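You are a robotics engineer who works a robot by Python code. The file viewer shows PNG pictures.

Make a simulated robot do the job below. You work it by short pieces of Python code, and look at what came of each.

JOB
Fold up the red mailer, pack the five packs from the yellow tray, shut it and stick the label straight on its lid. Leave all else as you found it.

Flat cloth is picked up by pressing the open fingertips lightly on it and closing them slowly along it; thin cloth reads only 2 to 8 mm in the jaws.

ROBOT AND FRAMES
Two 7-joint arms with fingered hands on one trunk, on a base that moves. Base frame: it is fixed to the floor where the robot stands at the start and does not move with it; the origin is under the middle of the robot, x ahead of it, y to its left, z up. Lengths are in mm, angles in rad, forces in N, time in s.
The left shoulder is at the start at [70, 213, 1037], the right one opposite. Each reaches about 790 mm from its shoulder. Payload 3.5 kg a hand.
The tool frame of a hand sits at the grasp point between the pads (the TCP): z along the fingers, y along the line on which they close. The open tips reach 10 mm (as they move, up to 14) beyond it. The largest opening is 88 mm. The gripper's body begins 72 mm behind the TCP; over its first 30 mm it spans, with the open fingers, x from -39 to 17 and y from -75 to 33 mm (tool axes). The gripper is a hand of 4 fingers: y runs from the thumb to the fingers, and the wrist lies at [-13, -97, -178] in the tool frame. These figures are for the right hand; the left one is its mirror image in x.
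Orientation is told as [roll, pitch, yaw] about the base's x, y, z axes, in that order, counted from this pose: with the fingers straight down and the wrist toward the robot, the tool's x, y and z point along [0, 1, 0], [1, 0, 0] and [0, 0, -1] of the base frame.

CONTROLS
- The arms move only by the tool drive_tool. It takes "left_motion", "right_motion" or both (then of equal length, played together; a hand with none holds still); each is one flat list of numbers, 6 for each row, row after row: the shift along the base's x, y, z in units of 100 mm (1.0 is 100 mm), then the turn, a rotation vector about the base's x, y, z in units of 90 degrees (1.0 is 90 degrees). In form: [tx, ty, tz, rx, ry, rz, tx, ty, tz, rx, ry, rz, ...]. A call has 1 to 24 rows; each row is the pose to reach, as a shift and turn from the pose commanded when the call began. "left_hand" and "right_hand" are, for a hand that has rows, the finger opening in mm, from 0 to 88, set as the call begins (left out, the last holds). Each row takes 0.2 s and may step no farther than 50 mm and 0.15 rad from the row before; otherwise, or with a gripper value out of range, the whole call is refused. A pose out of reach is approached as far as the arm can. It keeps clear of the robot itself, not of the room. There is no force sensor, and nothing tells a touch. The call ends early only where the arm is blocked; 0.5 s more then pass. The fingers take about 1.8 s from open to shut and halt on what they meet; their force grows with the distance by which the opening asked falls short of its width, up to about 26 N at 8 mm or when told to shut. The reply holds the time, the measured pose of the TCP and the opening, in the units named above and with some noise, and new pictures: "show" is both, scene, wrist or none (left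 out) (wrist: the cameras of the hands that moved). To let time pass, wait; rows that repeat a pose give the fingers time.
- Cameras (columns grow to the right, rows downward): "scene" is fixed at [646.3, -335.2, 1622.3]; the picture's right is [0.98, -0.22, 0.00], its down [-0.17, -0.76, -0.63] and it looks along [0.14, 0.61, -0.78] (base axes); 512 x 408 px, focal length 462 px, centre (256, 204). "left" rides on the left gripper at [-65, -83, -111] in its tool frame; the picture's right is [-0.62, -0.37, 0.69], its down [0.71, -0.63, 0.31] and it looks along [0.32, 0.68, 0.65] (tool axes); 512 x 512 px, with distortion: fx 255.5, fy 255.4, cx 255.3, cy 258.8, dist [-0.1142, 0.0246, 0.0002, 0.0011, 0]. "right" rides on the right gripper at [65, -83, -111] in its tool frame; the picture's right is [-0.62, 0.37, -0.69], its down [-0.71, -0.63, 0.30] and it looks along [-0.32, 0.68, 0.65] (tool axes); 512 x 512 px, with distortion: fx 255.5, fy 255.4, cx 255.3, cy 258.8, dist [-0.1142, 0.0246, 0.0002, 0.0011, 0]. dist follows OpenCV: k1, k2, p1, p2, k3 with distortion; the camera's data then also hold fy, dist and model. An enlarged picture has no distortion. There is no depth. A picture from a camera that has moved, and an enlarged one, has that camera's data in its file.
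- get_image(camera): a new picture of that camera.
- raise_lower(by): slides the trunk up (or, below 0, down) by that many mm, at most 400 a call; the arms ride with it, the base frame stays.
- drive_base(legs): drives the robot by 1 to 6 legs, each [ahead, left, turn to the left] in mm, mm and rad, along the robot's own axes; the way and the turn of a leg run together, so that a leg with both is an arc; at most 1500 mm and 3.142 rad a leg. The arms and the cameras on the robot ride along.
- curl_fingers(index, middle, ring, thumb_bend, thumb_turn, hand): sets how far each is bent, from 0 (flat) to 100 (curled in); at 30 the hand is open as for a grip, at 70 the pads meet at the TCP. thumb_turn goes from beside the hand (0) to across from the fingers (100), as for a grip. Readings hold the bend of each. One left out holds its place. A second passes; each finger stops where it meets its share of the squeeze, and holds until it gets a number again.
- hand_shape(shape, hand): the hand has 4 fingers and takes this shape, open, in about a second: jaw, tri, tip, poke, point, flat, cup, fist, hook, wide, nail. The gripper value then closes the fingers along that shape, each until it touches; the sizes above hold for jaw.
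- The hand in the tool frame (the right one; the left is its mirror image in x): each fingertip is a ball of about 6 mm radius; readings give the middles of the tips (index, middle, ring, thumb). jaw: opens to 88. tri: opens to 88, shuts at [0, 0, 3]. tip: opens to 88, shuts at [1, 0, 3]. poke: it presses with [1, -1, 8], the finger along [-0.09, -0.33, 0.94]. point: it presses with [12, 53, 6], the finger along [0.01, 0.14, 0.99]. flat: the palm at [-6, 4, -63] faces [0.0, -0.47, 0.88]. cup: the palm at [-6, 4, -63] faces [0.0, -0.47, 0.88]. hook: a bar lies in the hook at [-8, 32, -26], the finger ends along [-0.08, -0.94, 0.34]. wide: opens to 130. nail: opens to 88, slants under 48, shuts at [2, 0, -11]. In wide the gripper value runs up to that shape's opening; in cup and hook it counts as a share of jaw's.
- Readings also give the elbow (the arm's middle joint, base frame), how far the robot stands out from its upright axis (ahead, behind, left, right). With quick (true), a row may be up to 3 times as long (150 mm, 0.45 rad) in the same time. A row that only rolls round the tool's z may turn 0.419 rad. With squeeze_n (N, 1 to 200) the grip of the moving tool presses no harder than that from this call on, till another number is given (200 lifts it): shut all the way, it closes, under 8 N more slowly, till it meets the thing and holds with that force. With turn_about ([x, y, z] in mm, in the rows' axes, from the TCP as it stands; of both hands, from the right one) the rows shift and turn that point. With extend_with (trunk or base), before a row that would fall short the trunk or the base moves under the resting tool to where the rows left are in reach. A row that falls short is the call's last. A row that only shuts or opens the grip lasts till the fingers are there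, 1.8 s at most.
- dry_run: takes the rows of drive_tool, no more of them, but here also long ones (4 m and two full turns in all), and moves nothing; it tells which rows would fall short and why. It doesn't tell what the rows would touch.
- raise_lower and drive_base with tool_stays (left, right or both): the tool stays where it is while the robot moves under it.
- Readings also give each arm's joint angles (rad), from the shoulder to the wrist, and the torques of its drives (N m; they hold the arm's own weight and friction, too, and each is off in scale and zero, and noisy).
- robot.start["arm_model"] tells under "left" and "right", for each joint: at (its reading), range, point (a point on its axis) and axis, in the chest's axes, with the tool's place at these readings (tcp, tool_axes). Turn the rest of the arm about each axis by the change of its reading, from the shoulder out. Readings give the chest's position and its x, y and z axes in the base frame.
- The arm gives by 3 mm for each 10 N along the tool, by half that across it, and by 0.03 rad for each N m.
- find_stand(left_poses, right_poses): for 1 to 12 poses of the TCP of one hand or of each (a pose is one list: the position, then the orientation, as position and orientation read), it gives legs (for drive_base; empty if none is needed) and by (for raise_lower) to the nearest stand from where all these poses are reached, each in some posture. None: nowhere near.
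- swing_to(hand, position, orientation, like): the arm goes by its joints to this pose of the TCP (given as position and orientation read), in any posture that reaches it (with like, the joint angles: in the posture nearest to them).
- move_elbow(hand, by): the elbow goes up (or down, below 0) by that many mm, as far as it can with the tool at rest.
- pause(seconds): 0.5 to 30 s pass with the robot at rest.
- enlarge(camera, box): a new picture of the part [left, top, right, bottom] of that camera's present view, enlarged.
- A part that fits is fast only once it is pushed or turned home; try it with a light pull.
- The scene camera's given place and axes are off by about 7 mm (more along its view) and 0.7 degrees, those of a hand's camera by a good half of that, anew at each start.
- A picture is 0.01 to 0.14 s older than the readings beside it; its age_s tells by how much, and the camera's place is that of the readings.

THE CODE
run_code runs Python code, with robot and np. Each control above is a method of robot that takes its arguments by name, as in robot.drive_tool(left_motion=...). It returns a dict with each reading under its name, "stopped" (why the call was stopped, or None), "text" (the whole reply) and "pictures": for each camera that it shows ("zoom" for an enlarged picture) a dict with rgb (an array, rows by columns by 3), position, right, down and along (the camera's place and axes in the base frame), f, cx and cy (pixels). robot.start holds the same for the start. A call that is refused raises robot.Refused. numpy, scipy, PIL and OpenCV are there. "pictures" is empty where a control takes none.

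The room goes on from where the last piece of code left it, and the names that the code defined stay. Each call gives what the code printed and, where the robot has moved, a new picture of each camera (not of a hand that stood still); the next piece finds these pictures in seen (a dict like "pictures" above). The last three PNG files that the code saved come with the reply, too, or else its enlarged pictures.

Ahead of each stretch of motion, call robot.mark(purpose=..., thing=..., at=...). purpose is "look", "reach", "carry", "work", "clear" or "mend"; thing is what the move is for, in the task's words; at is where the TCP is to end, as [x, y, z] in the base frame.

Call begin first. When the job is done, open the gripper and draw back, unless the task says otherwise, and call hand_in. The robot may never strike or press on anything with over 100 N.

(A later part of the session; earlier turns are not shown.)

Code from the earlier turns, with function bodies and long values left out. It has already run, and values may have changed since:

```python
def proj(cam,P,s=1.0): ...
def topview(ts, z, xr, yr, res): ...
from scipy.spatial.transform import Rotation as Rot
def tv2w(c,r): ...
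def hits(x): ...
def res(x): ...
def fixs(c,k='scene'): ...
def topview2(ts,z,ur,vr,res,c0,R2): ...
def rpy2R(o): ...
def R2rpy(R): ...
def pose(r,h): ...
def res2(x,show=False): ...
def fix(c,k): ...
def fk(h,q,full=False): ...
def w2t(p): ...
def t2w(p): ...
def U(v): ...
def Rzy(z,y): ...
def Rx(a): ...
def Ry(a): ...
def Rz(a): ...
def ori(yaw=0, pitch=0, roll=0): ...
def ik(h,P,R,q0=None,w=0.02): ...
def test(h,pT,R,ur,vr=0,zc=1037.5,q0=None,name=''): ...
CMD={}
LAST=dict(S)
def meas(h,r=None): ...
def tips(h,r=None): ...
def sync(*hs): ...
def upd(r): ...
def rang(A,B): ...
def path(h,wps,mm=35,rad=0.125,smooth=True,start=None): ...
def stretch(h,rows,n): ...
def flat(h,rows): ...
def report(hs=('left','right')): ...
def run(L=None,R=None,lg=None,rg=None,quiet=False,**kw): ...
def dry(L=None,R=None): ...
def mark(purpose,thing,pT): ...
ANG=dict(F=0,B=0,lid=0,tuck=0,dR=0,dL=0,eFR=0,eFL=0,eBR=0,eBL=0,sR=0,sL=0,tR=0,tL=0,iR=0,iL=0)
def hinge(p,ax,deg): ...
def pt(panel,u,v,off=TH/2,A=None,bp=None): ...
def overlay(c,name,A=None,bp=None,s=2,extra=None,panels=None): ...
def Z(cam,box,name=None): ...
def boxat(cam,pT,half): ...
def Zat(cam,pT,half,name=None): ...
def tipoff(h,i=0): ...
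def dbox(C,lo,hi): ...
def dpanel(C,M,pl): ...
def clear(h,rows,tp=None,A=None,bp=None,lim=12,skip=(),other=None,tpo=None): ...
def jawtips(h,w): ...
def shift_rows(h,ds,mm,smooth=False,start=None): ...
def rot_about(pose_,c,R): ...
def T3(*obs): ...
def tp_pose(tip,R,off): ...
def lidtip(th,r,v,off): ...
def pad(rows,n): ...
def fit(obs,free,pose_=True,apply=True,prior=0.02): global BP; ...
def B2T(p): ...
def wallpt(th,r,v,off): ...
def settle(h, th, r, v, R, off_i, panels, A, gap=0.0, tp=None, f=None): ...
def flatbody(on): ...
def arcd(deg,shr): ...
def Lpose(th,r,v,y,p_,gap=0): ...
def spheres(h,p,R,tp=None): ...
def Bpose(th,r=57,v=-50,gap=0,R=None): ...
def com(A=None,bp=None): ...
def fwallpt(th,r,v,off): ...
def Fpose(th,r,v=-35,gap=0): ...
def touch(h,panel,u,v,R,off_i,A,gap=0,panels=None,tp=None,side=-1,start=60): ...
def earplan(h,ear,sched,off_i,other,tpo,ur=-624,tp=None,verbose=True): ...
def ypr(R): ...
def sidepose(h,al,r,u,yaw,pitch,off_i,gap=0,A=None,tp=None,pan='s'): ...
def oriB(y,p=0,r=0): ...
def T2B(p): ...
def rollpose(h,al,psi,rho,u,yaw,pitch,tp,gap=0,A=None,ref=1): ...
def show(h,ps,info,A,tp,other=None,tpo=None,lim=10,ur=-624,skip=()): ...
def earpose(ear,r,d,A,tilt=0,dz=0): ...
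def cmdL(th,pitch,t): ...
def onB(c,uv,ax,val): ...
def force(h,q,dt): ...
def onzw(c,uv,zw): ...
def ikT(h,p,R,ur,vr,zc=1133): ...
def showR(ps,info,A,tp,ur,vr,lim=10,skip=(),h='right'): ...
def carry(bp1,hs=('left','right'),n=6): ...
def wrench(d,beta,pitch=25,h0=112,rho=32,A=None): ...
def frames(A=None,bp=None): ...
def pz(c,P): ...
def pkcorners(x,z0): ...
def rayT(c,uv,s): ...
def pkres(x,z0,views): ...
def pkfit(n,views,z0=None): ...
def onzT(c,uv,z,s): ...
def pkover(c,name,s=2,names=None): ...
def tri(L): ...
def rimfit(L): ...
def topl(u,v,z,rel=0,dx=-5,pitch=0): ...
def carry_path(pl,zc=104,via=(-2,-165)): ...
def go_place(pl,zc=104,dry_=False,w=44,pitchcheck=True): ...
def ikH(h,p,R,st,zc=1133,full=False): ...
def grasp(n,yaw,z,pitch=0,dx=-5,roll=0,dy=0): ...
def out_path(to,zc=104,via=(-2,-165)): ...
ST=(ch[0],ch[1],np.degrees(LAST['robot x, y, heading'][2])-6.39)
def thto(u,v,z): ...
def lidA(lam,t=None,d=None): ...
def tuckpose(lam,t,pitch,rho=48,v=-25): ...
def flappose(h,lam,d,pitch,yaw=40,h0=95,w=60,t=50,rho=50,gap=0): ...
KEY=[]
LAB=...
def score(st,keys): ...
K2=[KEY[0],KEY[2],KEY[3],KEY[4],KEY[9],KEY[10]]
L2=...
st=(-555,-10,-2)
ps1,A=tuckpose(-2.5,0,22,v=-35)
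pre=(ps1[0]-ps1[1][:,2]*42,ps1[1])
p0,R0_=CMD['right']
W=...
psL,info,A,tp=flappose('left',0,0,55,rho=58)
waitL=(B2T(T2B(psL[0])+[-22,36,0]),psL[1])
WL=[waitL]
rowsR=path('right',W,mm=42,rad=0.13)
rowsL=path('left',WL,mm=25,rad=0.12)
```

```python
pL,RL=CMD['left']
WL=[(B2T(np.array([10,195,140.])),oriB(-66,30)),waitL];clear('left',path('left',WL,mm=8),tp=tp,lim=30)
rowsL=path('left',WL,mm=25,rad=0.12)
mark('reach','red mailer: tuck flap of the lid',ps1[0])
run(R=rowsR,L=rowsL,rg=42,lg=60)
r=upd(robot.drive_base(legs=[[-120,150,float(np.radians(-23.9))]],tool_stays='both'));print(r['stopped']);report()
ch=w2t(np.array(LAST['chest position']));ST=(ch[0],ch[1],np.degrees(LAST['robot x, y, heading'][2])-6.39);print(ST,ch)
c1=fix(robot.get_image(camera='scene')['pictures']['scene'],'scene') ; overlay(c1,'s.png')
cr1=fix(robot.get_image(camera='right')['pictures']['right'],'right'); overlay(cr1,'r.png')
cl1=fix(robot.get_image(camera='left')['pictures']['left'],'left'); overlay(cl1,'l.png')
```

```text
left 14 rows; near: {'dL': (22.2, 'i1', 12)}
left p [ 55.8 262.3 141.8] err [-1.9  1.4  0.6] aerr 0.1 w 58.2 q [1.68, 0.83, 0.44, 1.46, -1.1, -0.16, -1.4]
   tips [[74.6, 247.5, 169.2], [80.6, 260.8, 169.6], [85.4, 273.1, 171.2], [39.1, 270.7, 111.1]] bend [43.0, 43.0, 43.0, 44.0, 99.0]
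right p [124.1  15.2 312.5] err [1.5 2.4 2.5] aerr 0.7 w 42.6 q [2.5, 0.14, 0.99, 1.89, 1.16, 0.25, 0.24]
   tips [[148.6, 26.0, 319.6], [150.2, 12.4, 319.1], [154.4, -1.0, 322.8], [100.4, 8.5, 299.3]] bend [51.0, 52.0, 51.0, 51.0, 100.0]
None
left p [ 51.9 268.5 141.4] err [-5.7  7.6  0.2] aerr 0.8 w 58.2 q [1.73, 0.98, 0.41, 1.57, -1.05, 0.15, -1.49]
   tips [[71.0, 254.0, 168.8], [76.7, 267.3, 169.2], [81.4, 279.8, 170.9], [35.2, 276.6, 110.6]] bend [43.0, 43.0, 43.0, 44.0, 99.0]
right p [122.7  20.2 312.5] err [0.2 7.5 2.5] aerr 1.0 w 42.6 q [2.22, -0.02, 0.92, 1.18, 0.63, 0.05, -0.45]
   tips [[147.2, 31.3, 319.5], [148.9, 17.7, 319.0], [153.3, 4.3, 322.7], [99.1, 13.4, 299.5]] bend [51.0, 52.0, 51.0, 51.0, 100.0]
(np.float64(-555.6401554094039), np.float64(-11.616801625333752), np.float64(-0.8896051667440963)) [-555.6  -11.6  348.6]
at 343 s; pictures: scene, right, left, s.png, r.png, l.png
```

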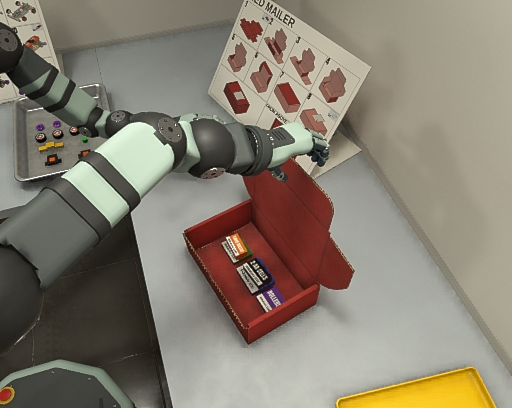

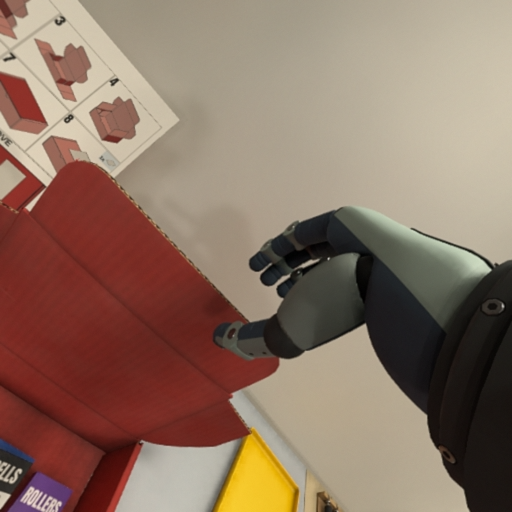

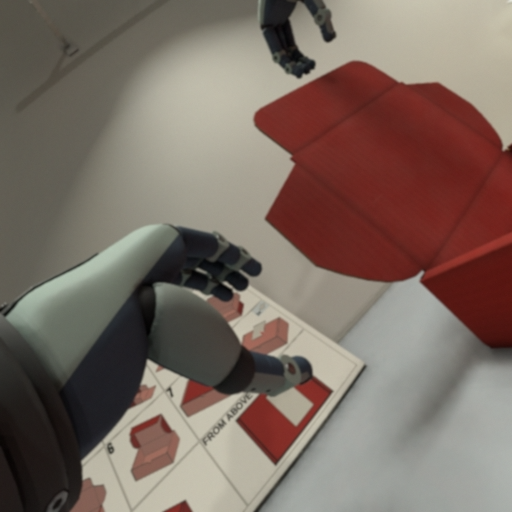

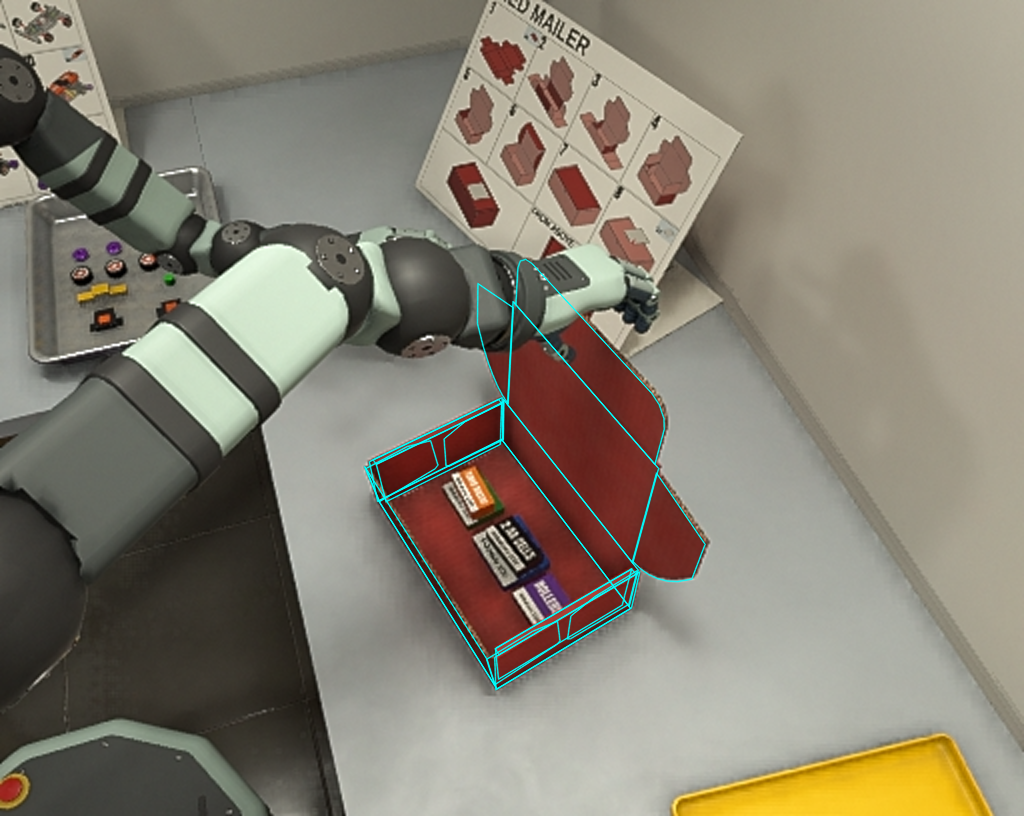

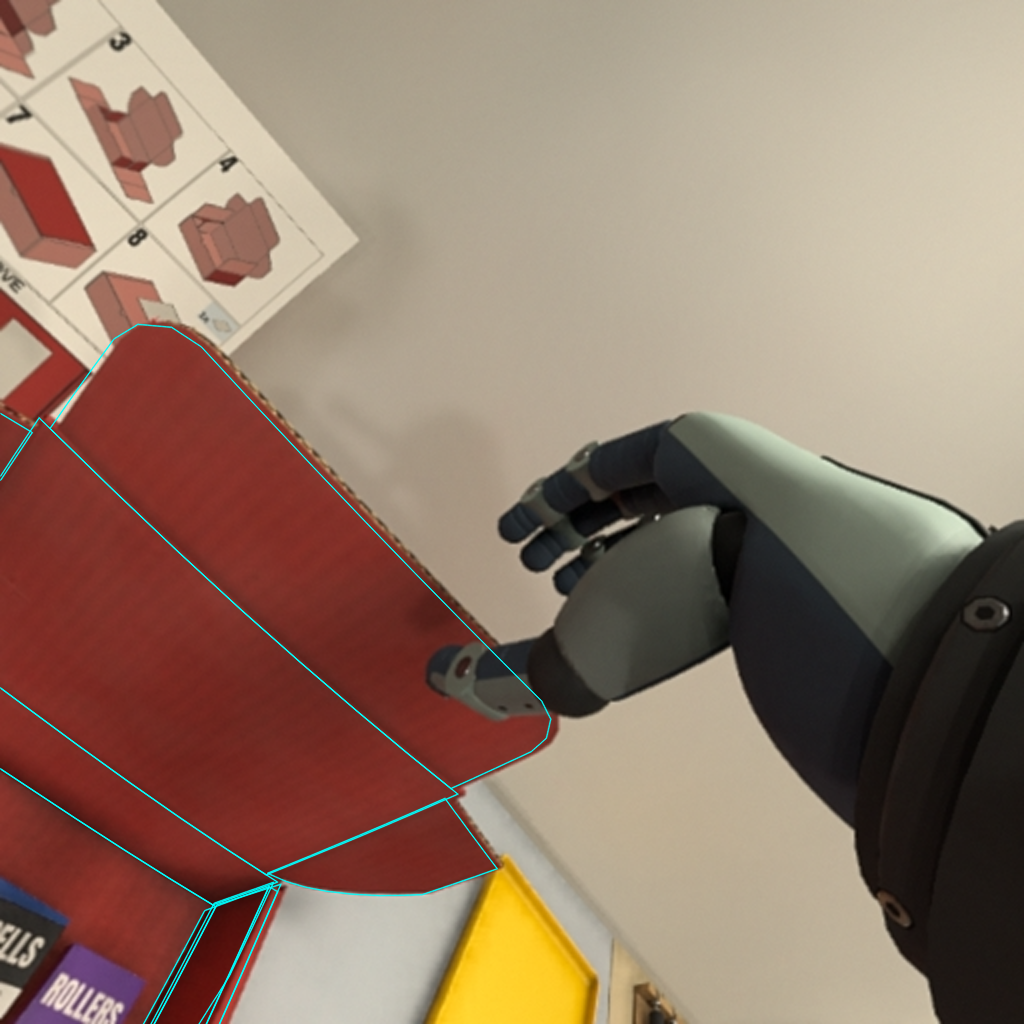

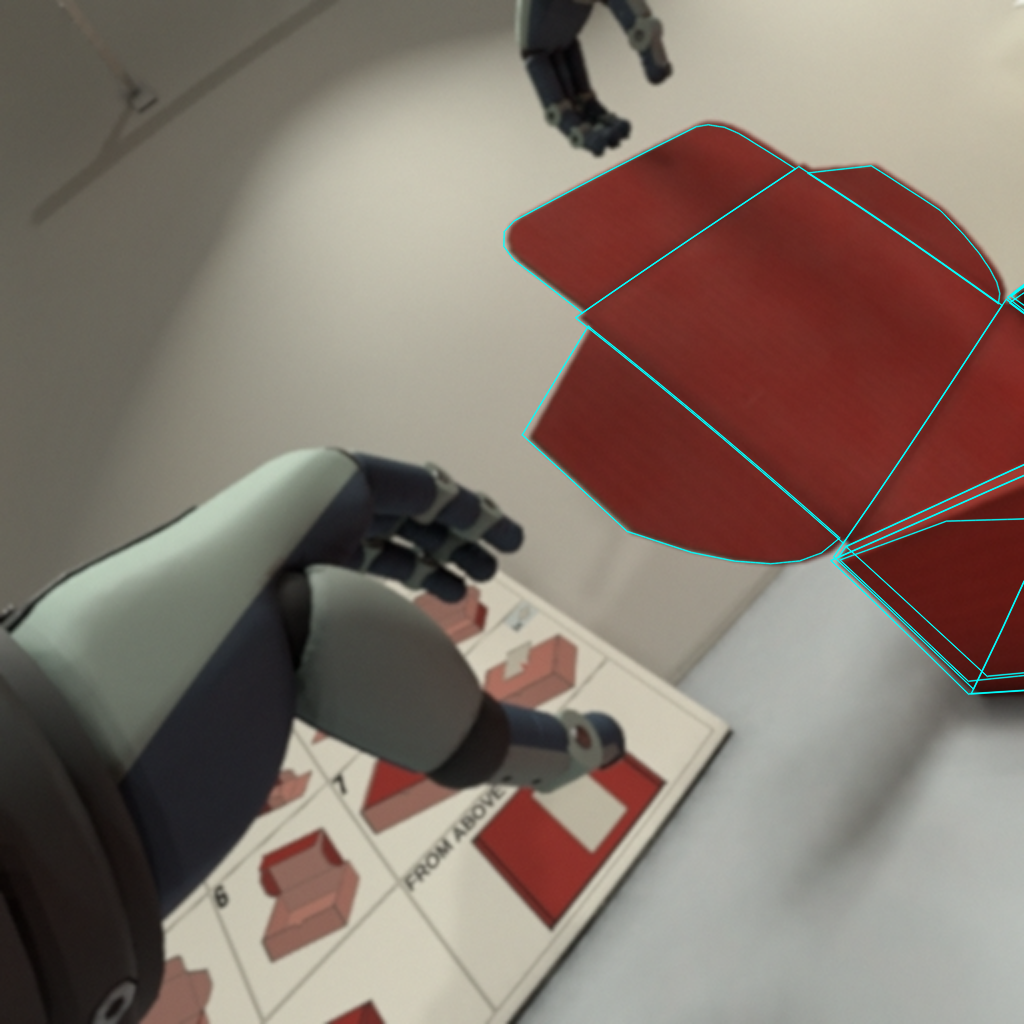

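```python
sync();CMD['right']=(CMD['right'][0]-[1.5,2.4,2.5],CMD['right'][1]);CMD['left']=(CMD['left'][0]-[-1.9,1.4,0.6],CMD['left'][1])
ps1,A=tuckpose(-2.5,0,22,rho=46,v=-35)
rows=path('right',[ps1],mm=15)
clear('right',rows,tp=jawtips('right',34),lim=12)
run(R=rows,rg=30,quiet=True)
run(R=[ps1],rg=0)
cl1=fix(robot.get_image(camera='left')['pictures']['left'],'left'); overlay(cl1,'l.png')
cr1=fix(robot.get_image(camera='right')['pictures']['right'],'right'); overlay(cr1,'r.png')
```

```text
right 3 rows; near: {'tuck': (6.6, 'r0.8', 2)}
right p [139.   20.3 273.3] err [1.2 4.  4.2] aerr 0.5 w 0.1 q [2.12, -0.05, 0.88, 1.12, 0.58, 0.1, -0.45]
   tips [[142.6, 26.1, 271.6], [144.4, 10.0, 272.5], [145.1, -3.7, 273.2], [134.3, 19.3, 269.4]] bend [70.0, 71.0, 71.0, 70.0, 100.0]
at 346 s; pictures: scene, right, l.png, r.png
```

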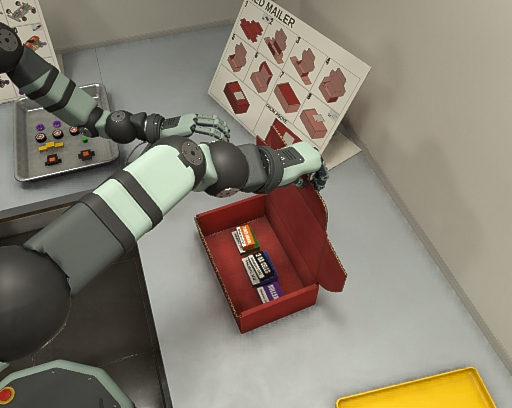

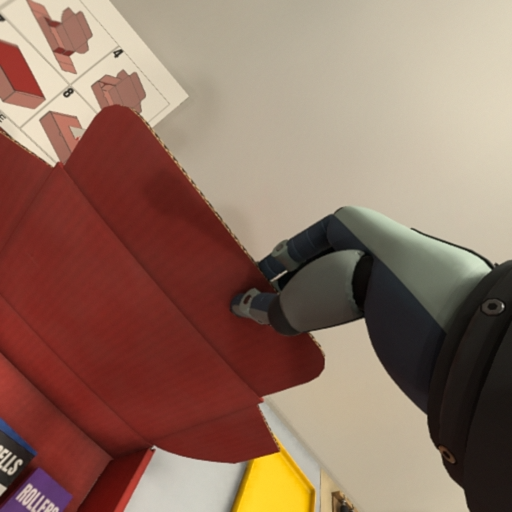

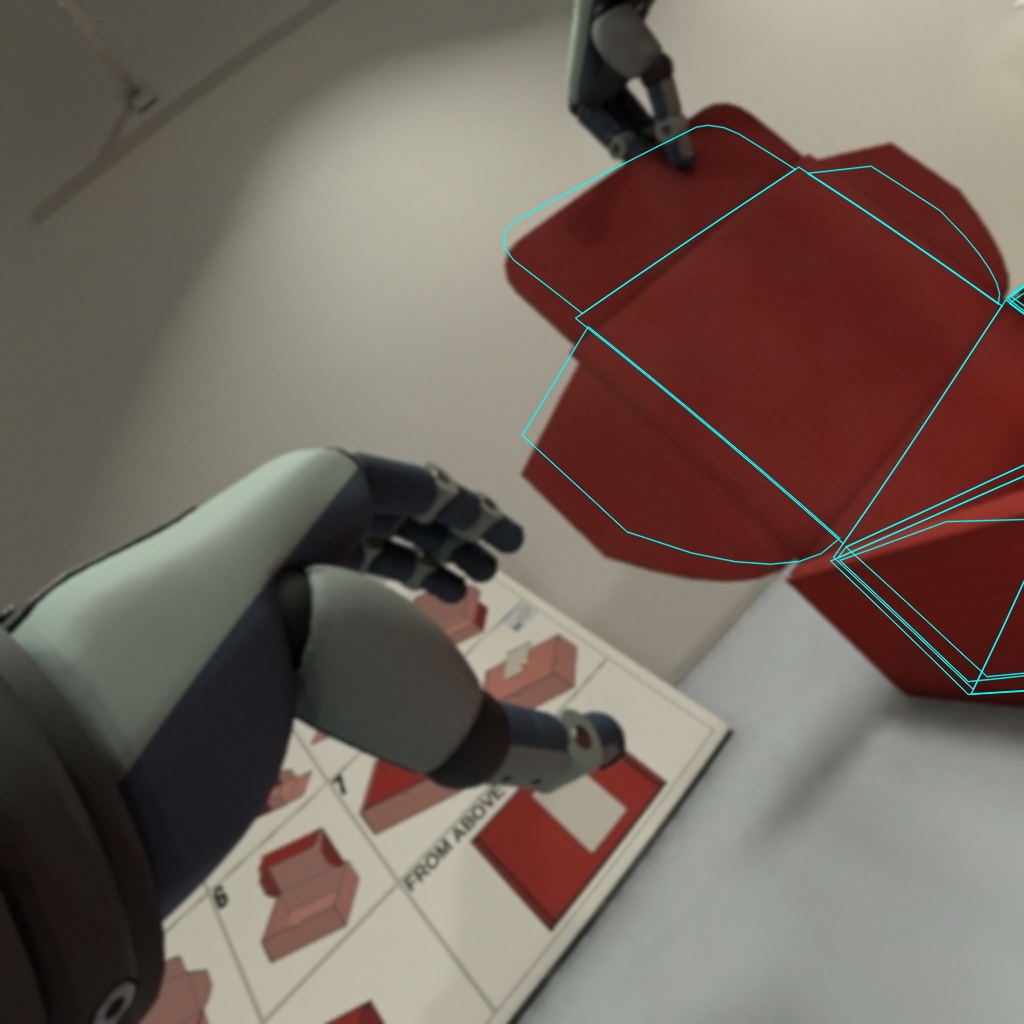

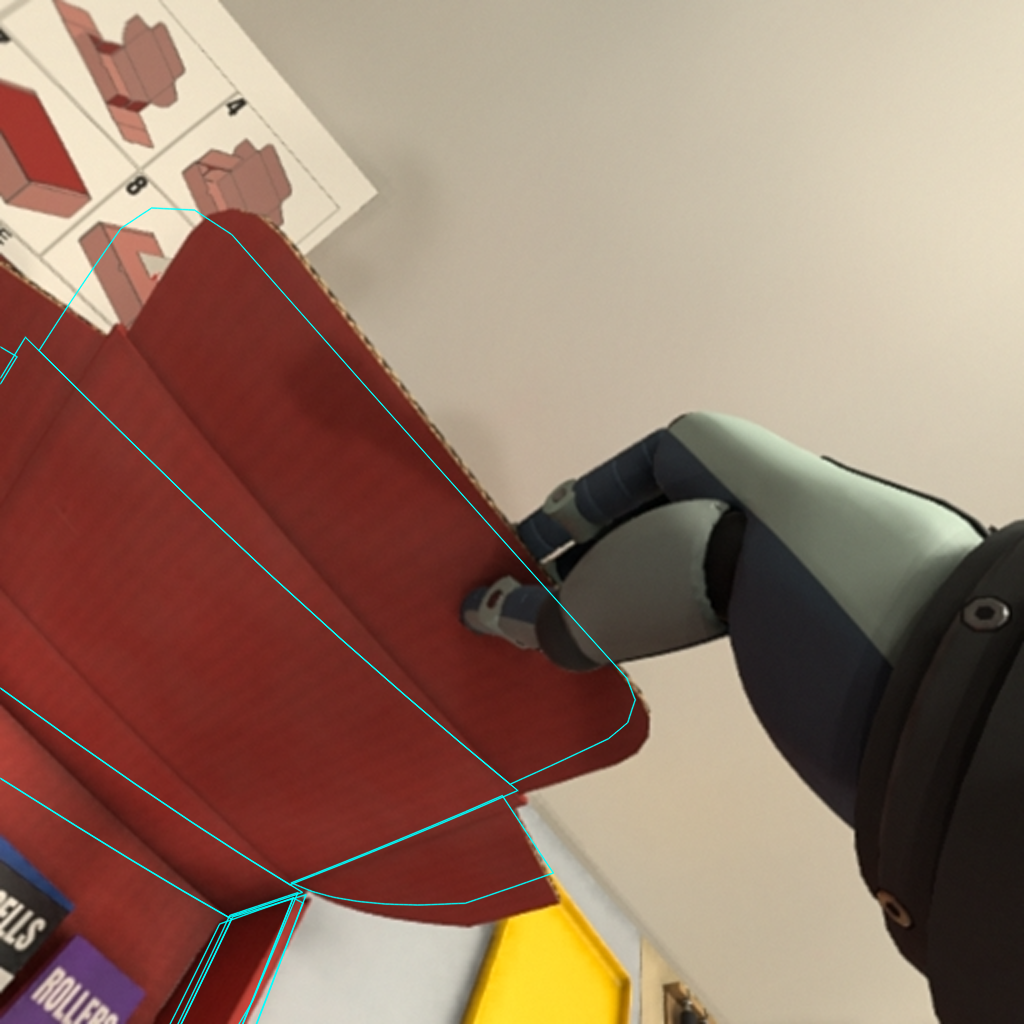

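```python
c1=fix(robot.get_image(camera='scene')['pictures']['scene'],'scene') ; overlay(c1,'s.png',panels=['none'])
obs=[(cl1,('dL',270,173),(522,474)),(cl1,('dL',214.5,173),(607,556)),(cl1,('dR',270,-173),(891,143)),(cl1,('sL',77.7,194),(787,579)),(cl1,('base',77.7,121.8),(908,693)),(cl1,('lid',298.7,-109.8),(807,155)),
(cr1,('lid',298.7,109.8),(119,323)),(cr1,('lid',298.7,-109.8),(526,799)),(cr1,('dR',270,-173),(560,903)),(cr1,('dR',214.5,-173),(470,926))]
fit(obs,['lid','dR','dL','B'],apply=False)
```

```text
dL 270 173 1.0;   dL 214.5 173 1.3;   dR 270 -173 2.7;   sL 77.7 194 2.5;   base 77.7 121.8 1.6;   lid 298.7 -109.8 2.3;   lid 298.7 109.8 4.3;   lid 298.7 -109.8 2.6;   dR 270 -173 1.8;   dR 214.5 -173 2.4;
pose [59.  41.8  4.4] {'lid': 4.4, 'dR': -2.6, 'dL': -3.4, 'B': 85.6}
at 346 s; pictures: s.png
```

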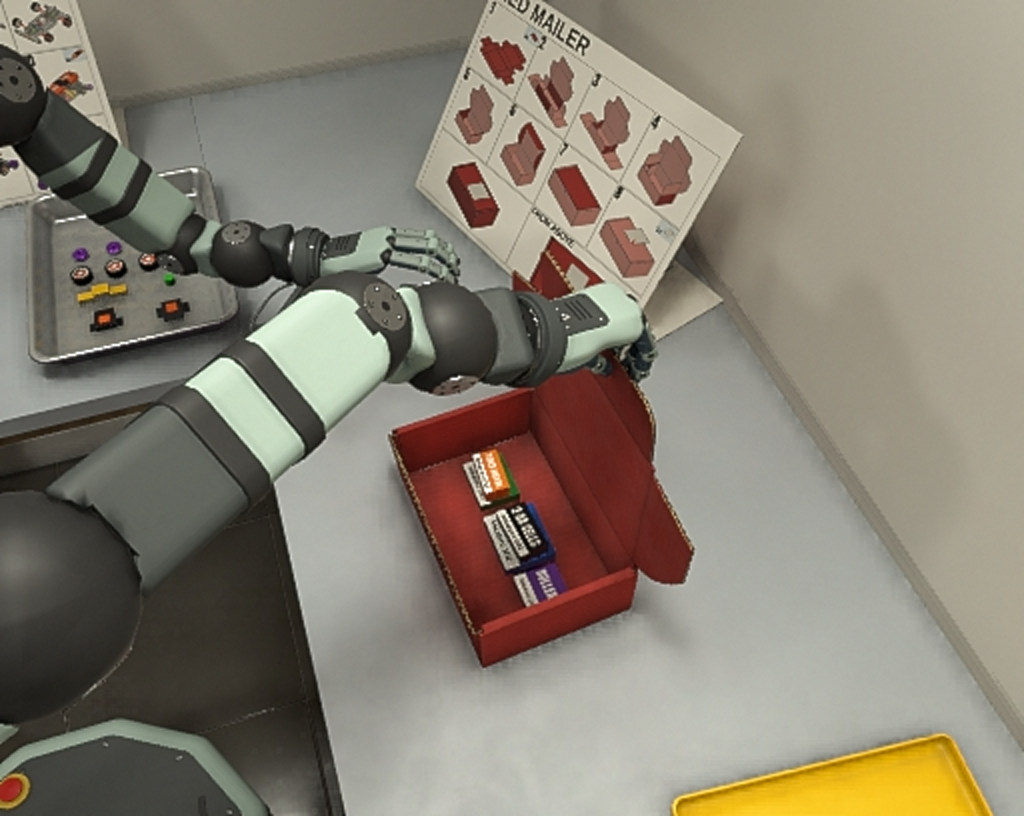

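```python
obs2=obs+[(c1,('base',-77.7,-121.8),(484,666)),(c1,('base',77.7,-121.8),(630,609)),(c1,('sR',77.7,-194),(635,570)),(c1,('sL',-77.7,194),(392,432)),(c1,('dL',270,173),(512,271)),(c1,('dR',270,-173),(692,551)),(c1,('dR',214.5,-173),(683,582)),(c1,('F',-147,-117.3),(478,632)),(cr1,('tuck',365,84),(243,209)),(cr1,('tuck',362,-94),(650,712))]
fit(obs2,['lid','dR','dL','B','tilt','rl','tuck','F'],apply=True)
overlay(c1,'s.png');overlay(cr1,'r.png');overlay(cl1,'l.png')
M=np.linalg.inv(frames()['tuck']);print([(M@np.r_[t,1])[:3].round(1).tolist() for t in tips('right')])
```

```text
dL 270 173 2.5;   dL 214.5 173 1.9;   dR 270 -173 5.9;   sL 77.7 194 1.7;   base 77.7 121.8 1.9;   lid 298.7 -109.8 4.6;   lid 298.7 109.8 3.6;   lid 298.7 -109.8 1.9;   dR 270 -173 0.7;   dR 214.5 -173 1.3;   base -77.7 -121.8 3.8;   base 77.7 -121.8 1.1;   sR 77.7 -194 3.2;   sL -77.7 194 0.6;   dL 270 173 1.0;   dR 270 -173 1.7;   dR 214.5 -173 1.4;   F -147 -117.3 0.1;   tuck 365 84 6.9;   tuck 362 -94 4.5;
pose [59.3 42.7  4.4] {'lid': 7.5, 'dR': -1.4, 'dL': 2.3, 'B': 84.5, 'tilt': 0.6, 'rl': 0.8, 'tuck': 5.7, 'F': 88.8}
[[344.9, -26.6, -5.9], [345.6, -42.8, -6.6], [346.1, -56.6, -6.3], [343.8, -32.8, 3.0]]
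at 346 s; pictures: s.png, r.png, l.png
```

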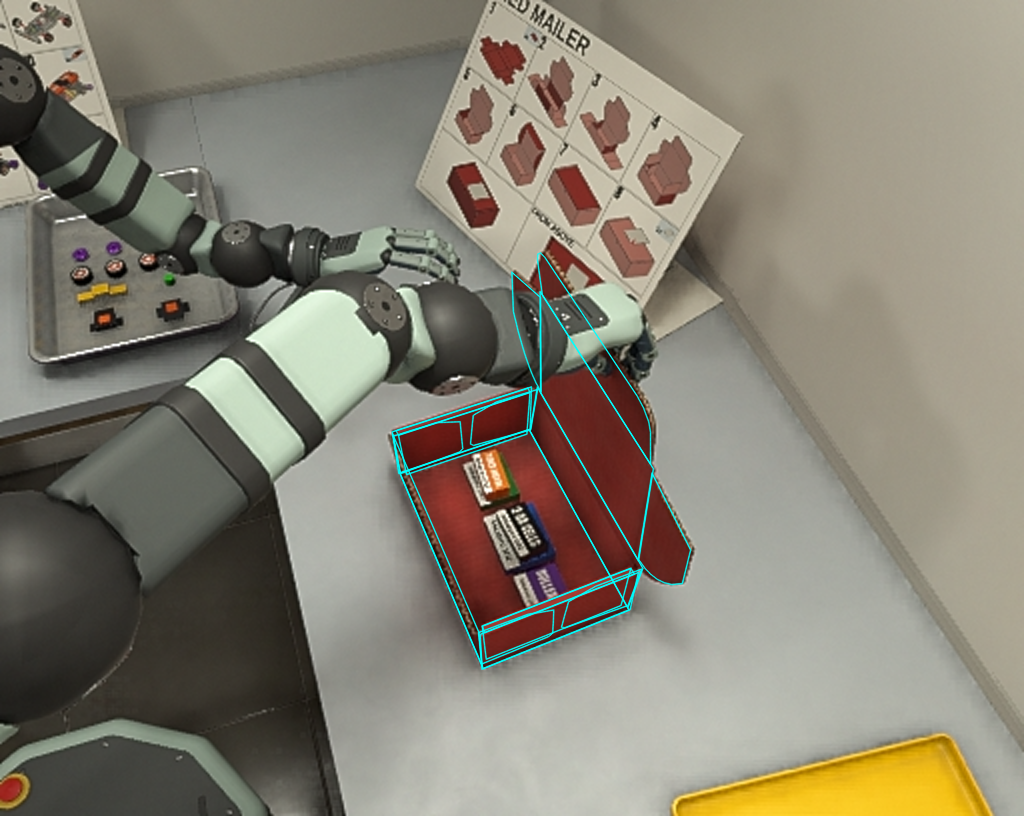

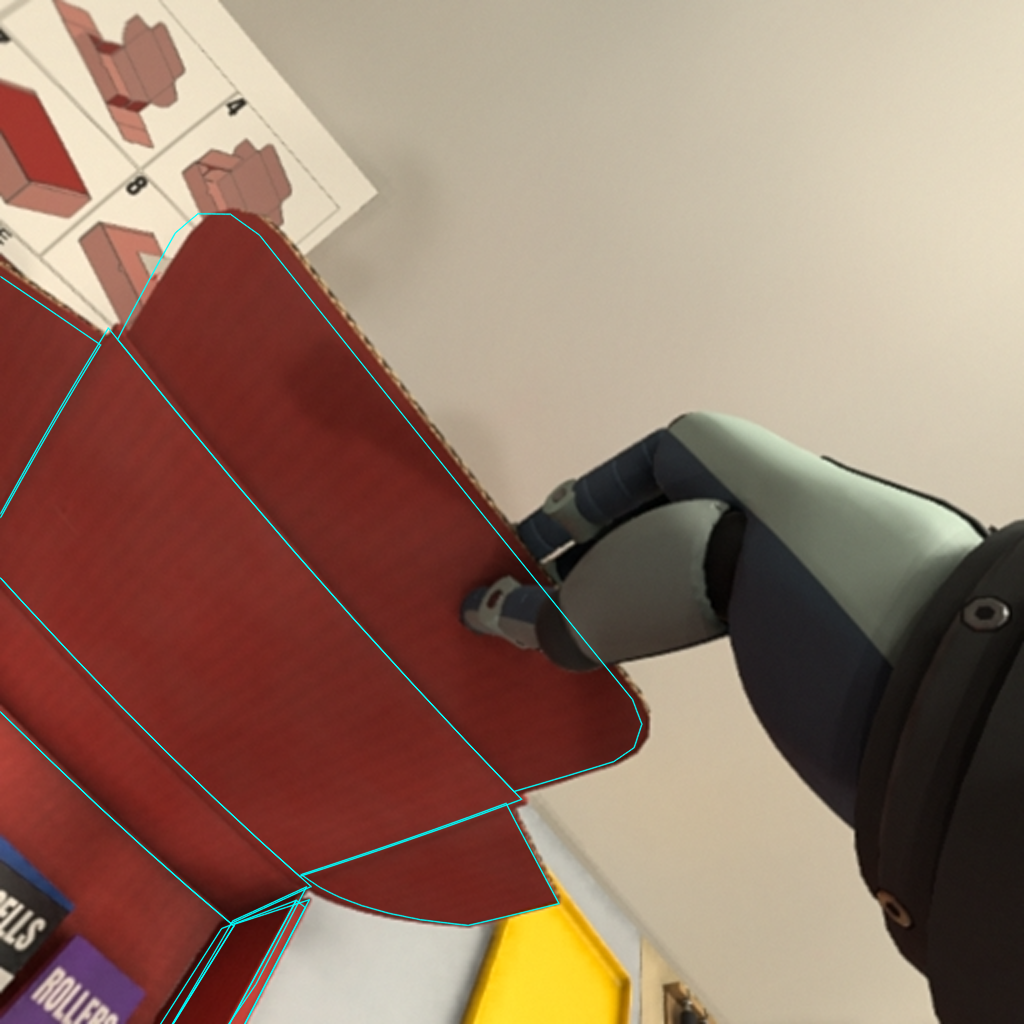

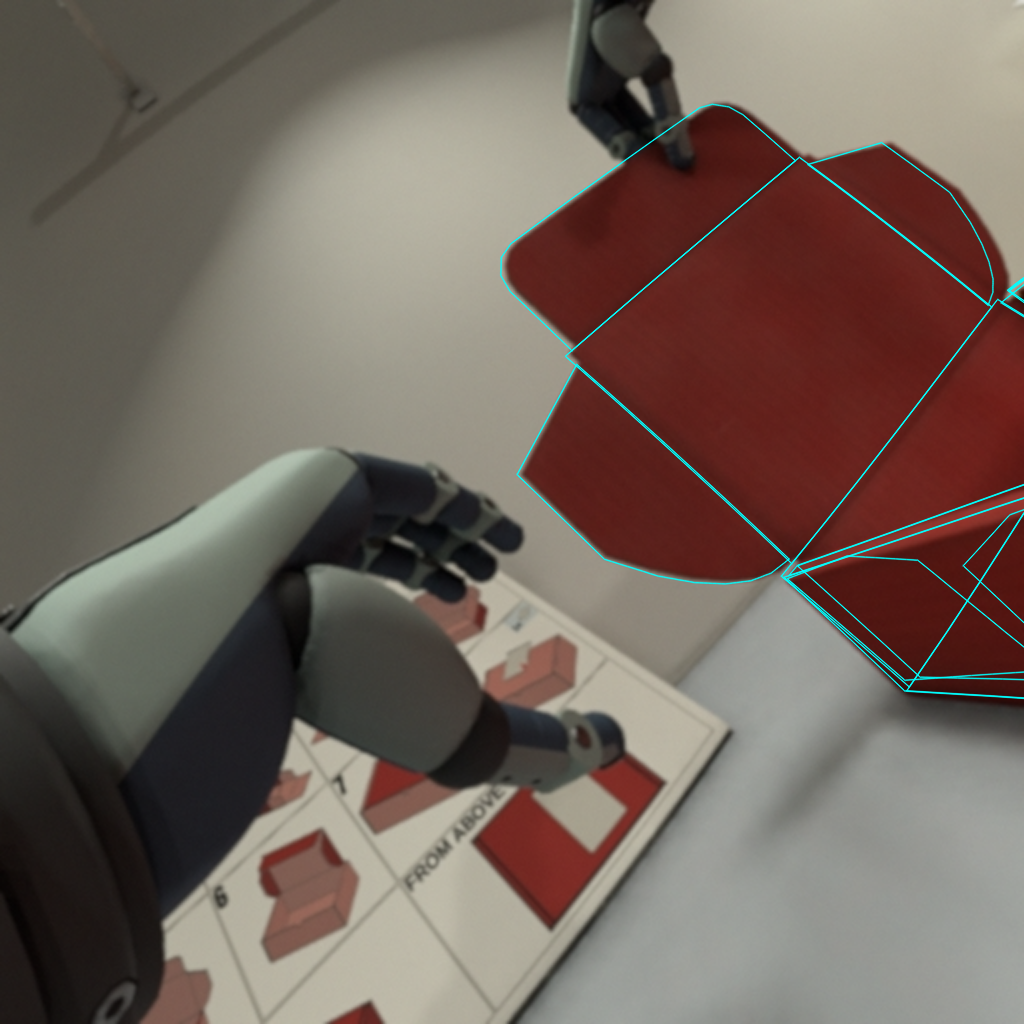

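```python
ANG.update(tilt=0,rl=0,F=84,B=86,lid=6,dR=-3,dL=0,tuck=6);BP=[59.2,42.2,4.4]
p0,R0_=CMD['right'];pm=meas('right')[0]
base=pt('tuck',298.7+46,-33,off=0);print(base,pm,p0)
axv=Rz(BP[2])@np.array([0,1,0.])
def tk(l,t,dp,rho=46): return (pt('tuck',298.7+rho,-33,off=0,A=lidA(l,t))+(pm-base)*[1,1,0]+(p0-pm)+[0,0,0],Rot.from_rotvec(-np.radians(dp)*axv).as_matrix()@R0_)
W=[tk(5,16,16),tk(1,38,30),tk(-5,64,39),tk(-10,92,46)]
for w in W: print(T2B(w[0]).round(),ikH('right',*w,ST,1130))
rows=path('right',W,mm=9,rad=0.09);print(len(rows))
mark('work','red mailer: fold the tuck flap',W[-1][0])
run(R=rows)
c1=fix(robot.get_image(camera='scene')['pictures']['scene'],'scene') ; A=lidA(-10,92);overlay(c1,'s.png',A=A)
cl1=fix(robot.get_image(camera='left')['pictures']['left'],'left'); overlay(cl1,'l.png',A=A)
cr1=fix(robot.get_image(camera='right')['pictures']['right'],'right'); overlay(cr1,'r.png',A=A)
```

```text
[131.5  14.7 268.6] [139.   20.3 273.3] [137.8  16.3 269.1]
[ 59. -32. 261.] 0/0.29
[ 56. -32. 255.] 0/0.27
[ 62. -32. 242.] 0/0.23
[ 68. -32. 223.] 0/0.23
10
right p [129.6  18.6 233.7] err [-0.2  2.9 10.6] aerr 0.7 w 0.1 q [1.96, -0.21, 0.44, 1.4, 0.12, 1.3, -0.36]
   tips [[132.8, 23.7, 235.1], [134.0, 8.1, 236.5], [133.8, -3.9, 236.1], [129.2, 17.9, 227.6]] bend [70.0, 72.0, 72.0, 70.0, 100.0]
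at 349 s; pictures: scene, right, s.png, l.png, r.png
```

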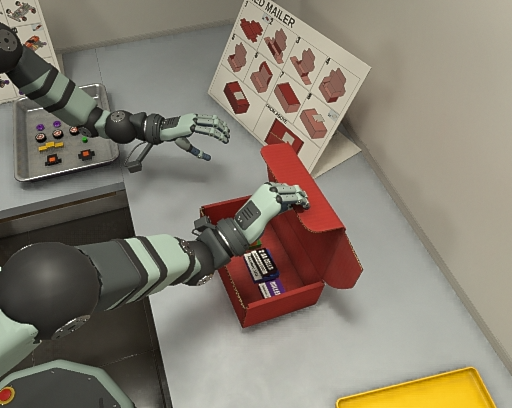

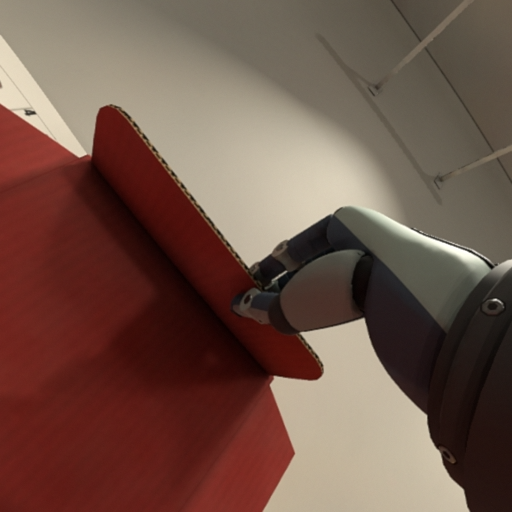

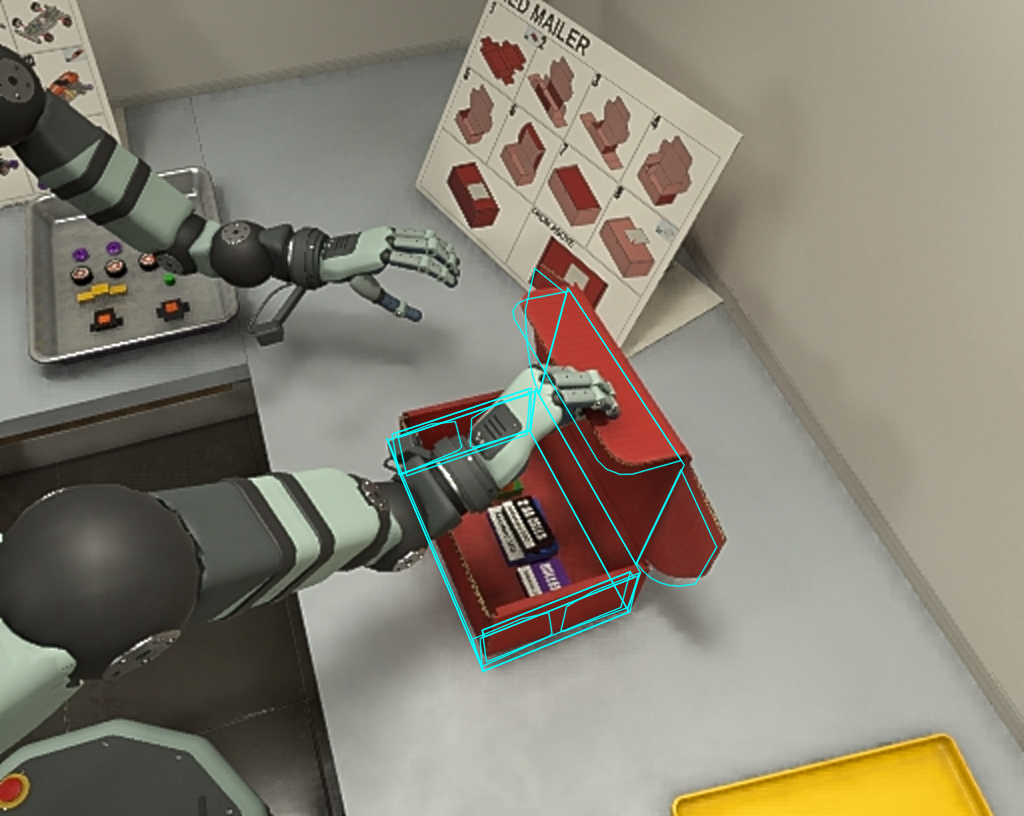

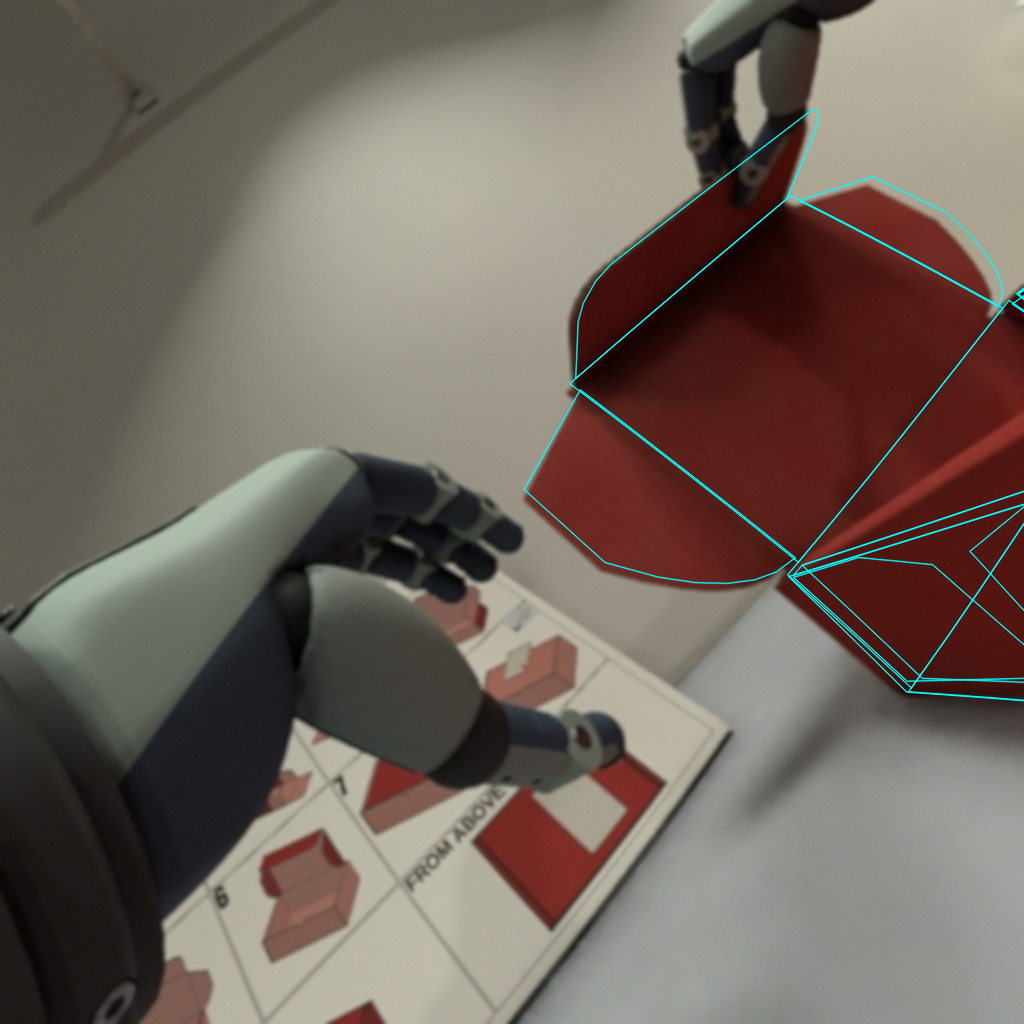

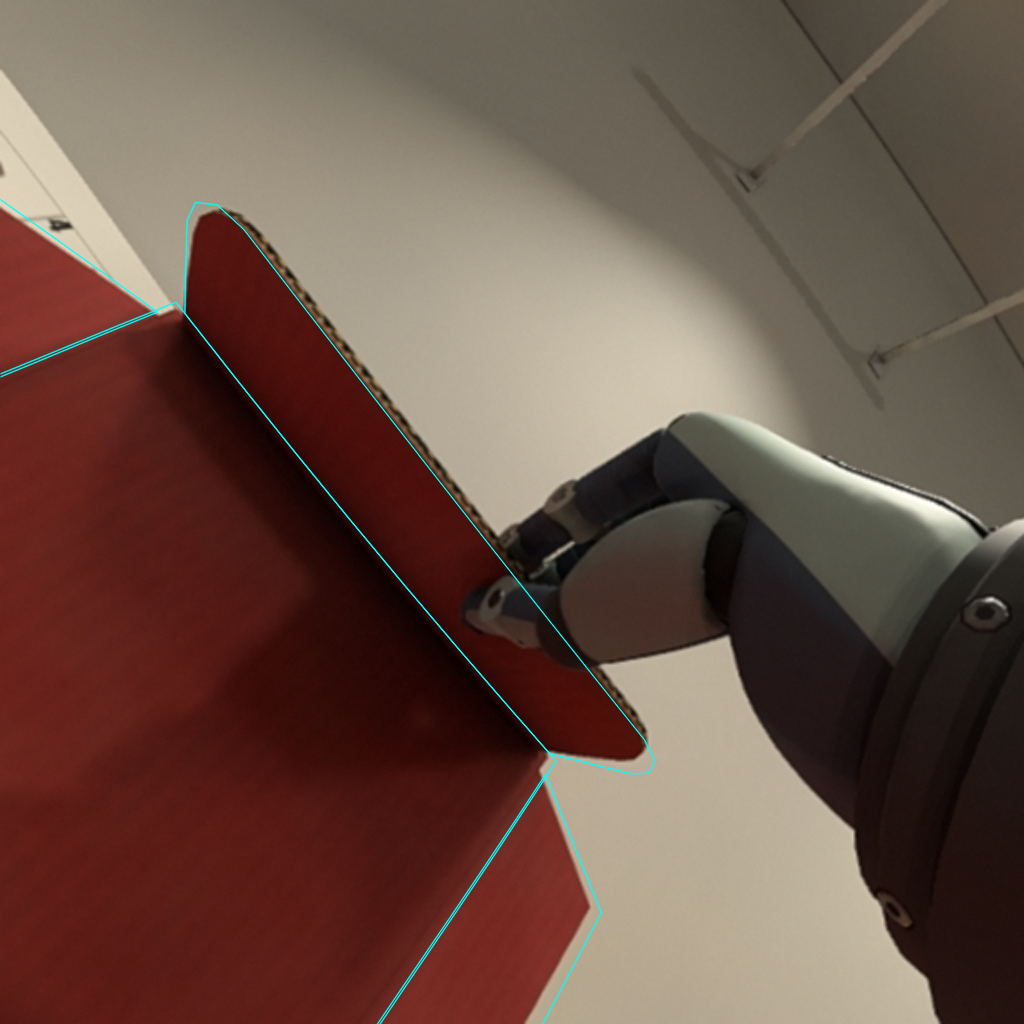

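```python
overlay(c1,'s.png',panels=['none'])
ANG.update(lid=-2,tuck=82,tilt=10)
obs=[(c1,('base',-77.7,-121.8),(488,655)),(c1,('base',77.7,-121.8),(633,607)),(c1,('sR',77.7,-194),(650,565)),(c1,('sL',-77.7,194),(403,413)),(c1,('dR',270,-173),(726,538)),(c1,('dR',214.5,-173),(705,577)),(c1,('sR',-77.7,-194),(497,614)),(c1,('lid',298.7,-109.8),(690,459)),(c1,('tuck',344,-105),(640,465)),
(cl1,('dL',270,173),(523,497)),(cl1,('dL',214.5,173),(601,570)),(cl1,('dR',270,-173),(866,185)),(cl1,('sL',77.7,194),(777,587)),(cl1,('base',77.7,121.8),(906,692)),(cr1,('dR',270,-173),(591,908)),(cr1,('tuck',365,84),(232,211))]
fit(obs,['lid','B','tilt','tuck'],apply=True)
overlay(c1,'s.png');overlay(cl1,'l.png')
print(LAST['right_joint torques'])
```

```text
base -77.7 -121.8 2.3;   base 77.7 -121.8 2.4;   sR 77.7 -194 2.5;   sL -77.7 194 0.6;   dR 270 -173 2.9;   dR 214.5 -173 1.1;   sR -77.7 -194 2.4;   lid 298.7 -109.8 1.5;   tuck 344 -105 2.8;   dL 270 173 1.8;   dL 214.5 173 0.8;   dR 270 -173 2.7;   sL 77.7 194 1.8;   base 77.7 121.8 3.1;   dR 270 -173 4.2;   tuck 365 84 4.4;
pose [60.3 43.9  5.2] {'lid': 4.3, 'B': 88.7, 'tilt': 10.5, 'tuck': 87.4}
[10.66, 2.01, 2.24, -1.8, -0.21, -0.69, 0.11]
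at 349 s; pictures: s.png, l.png
```

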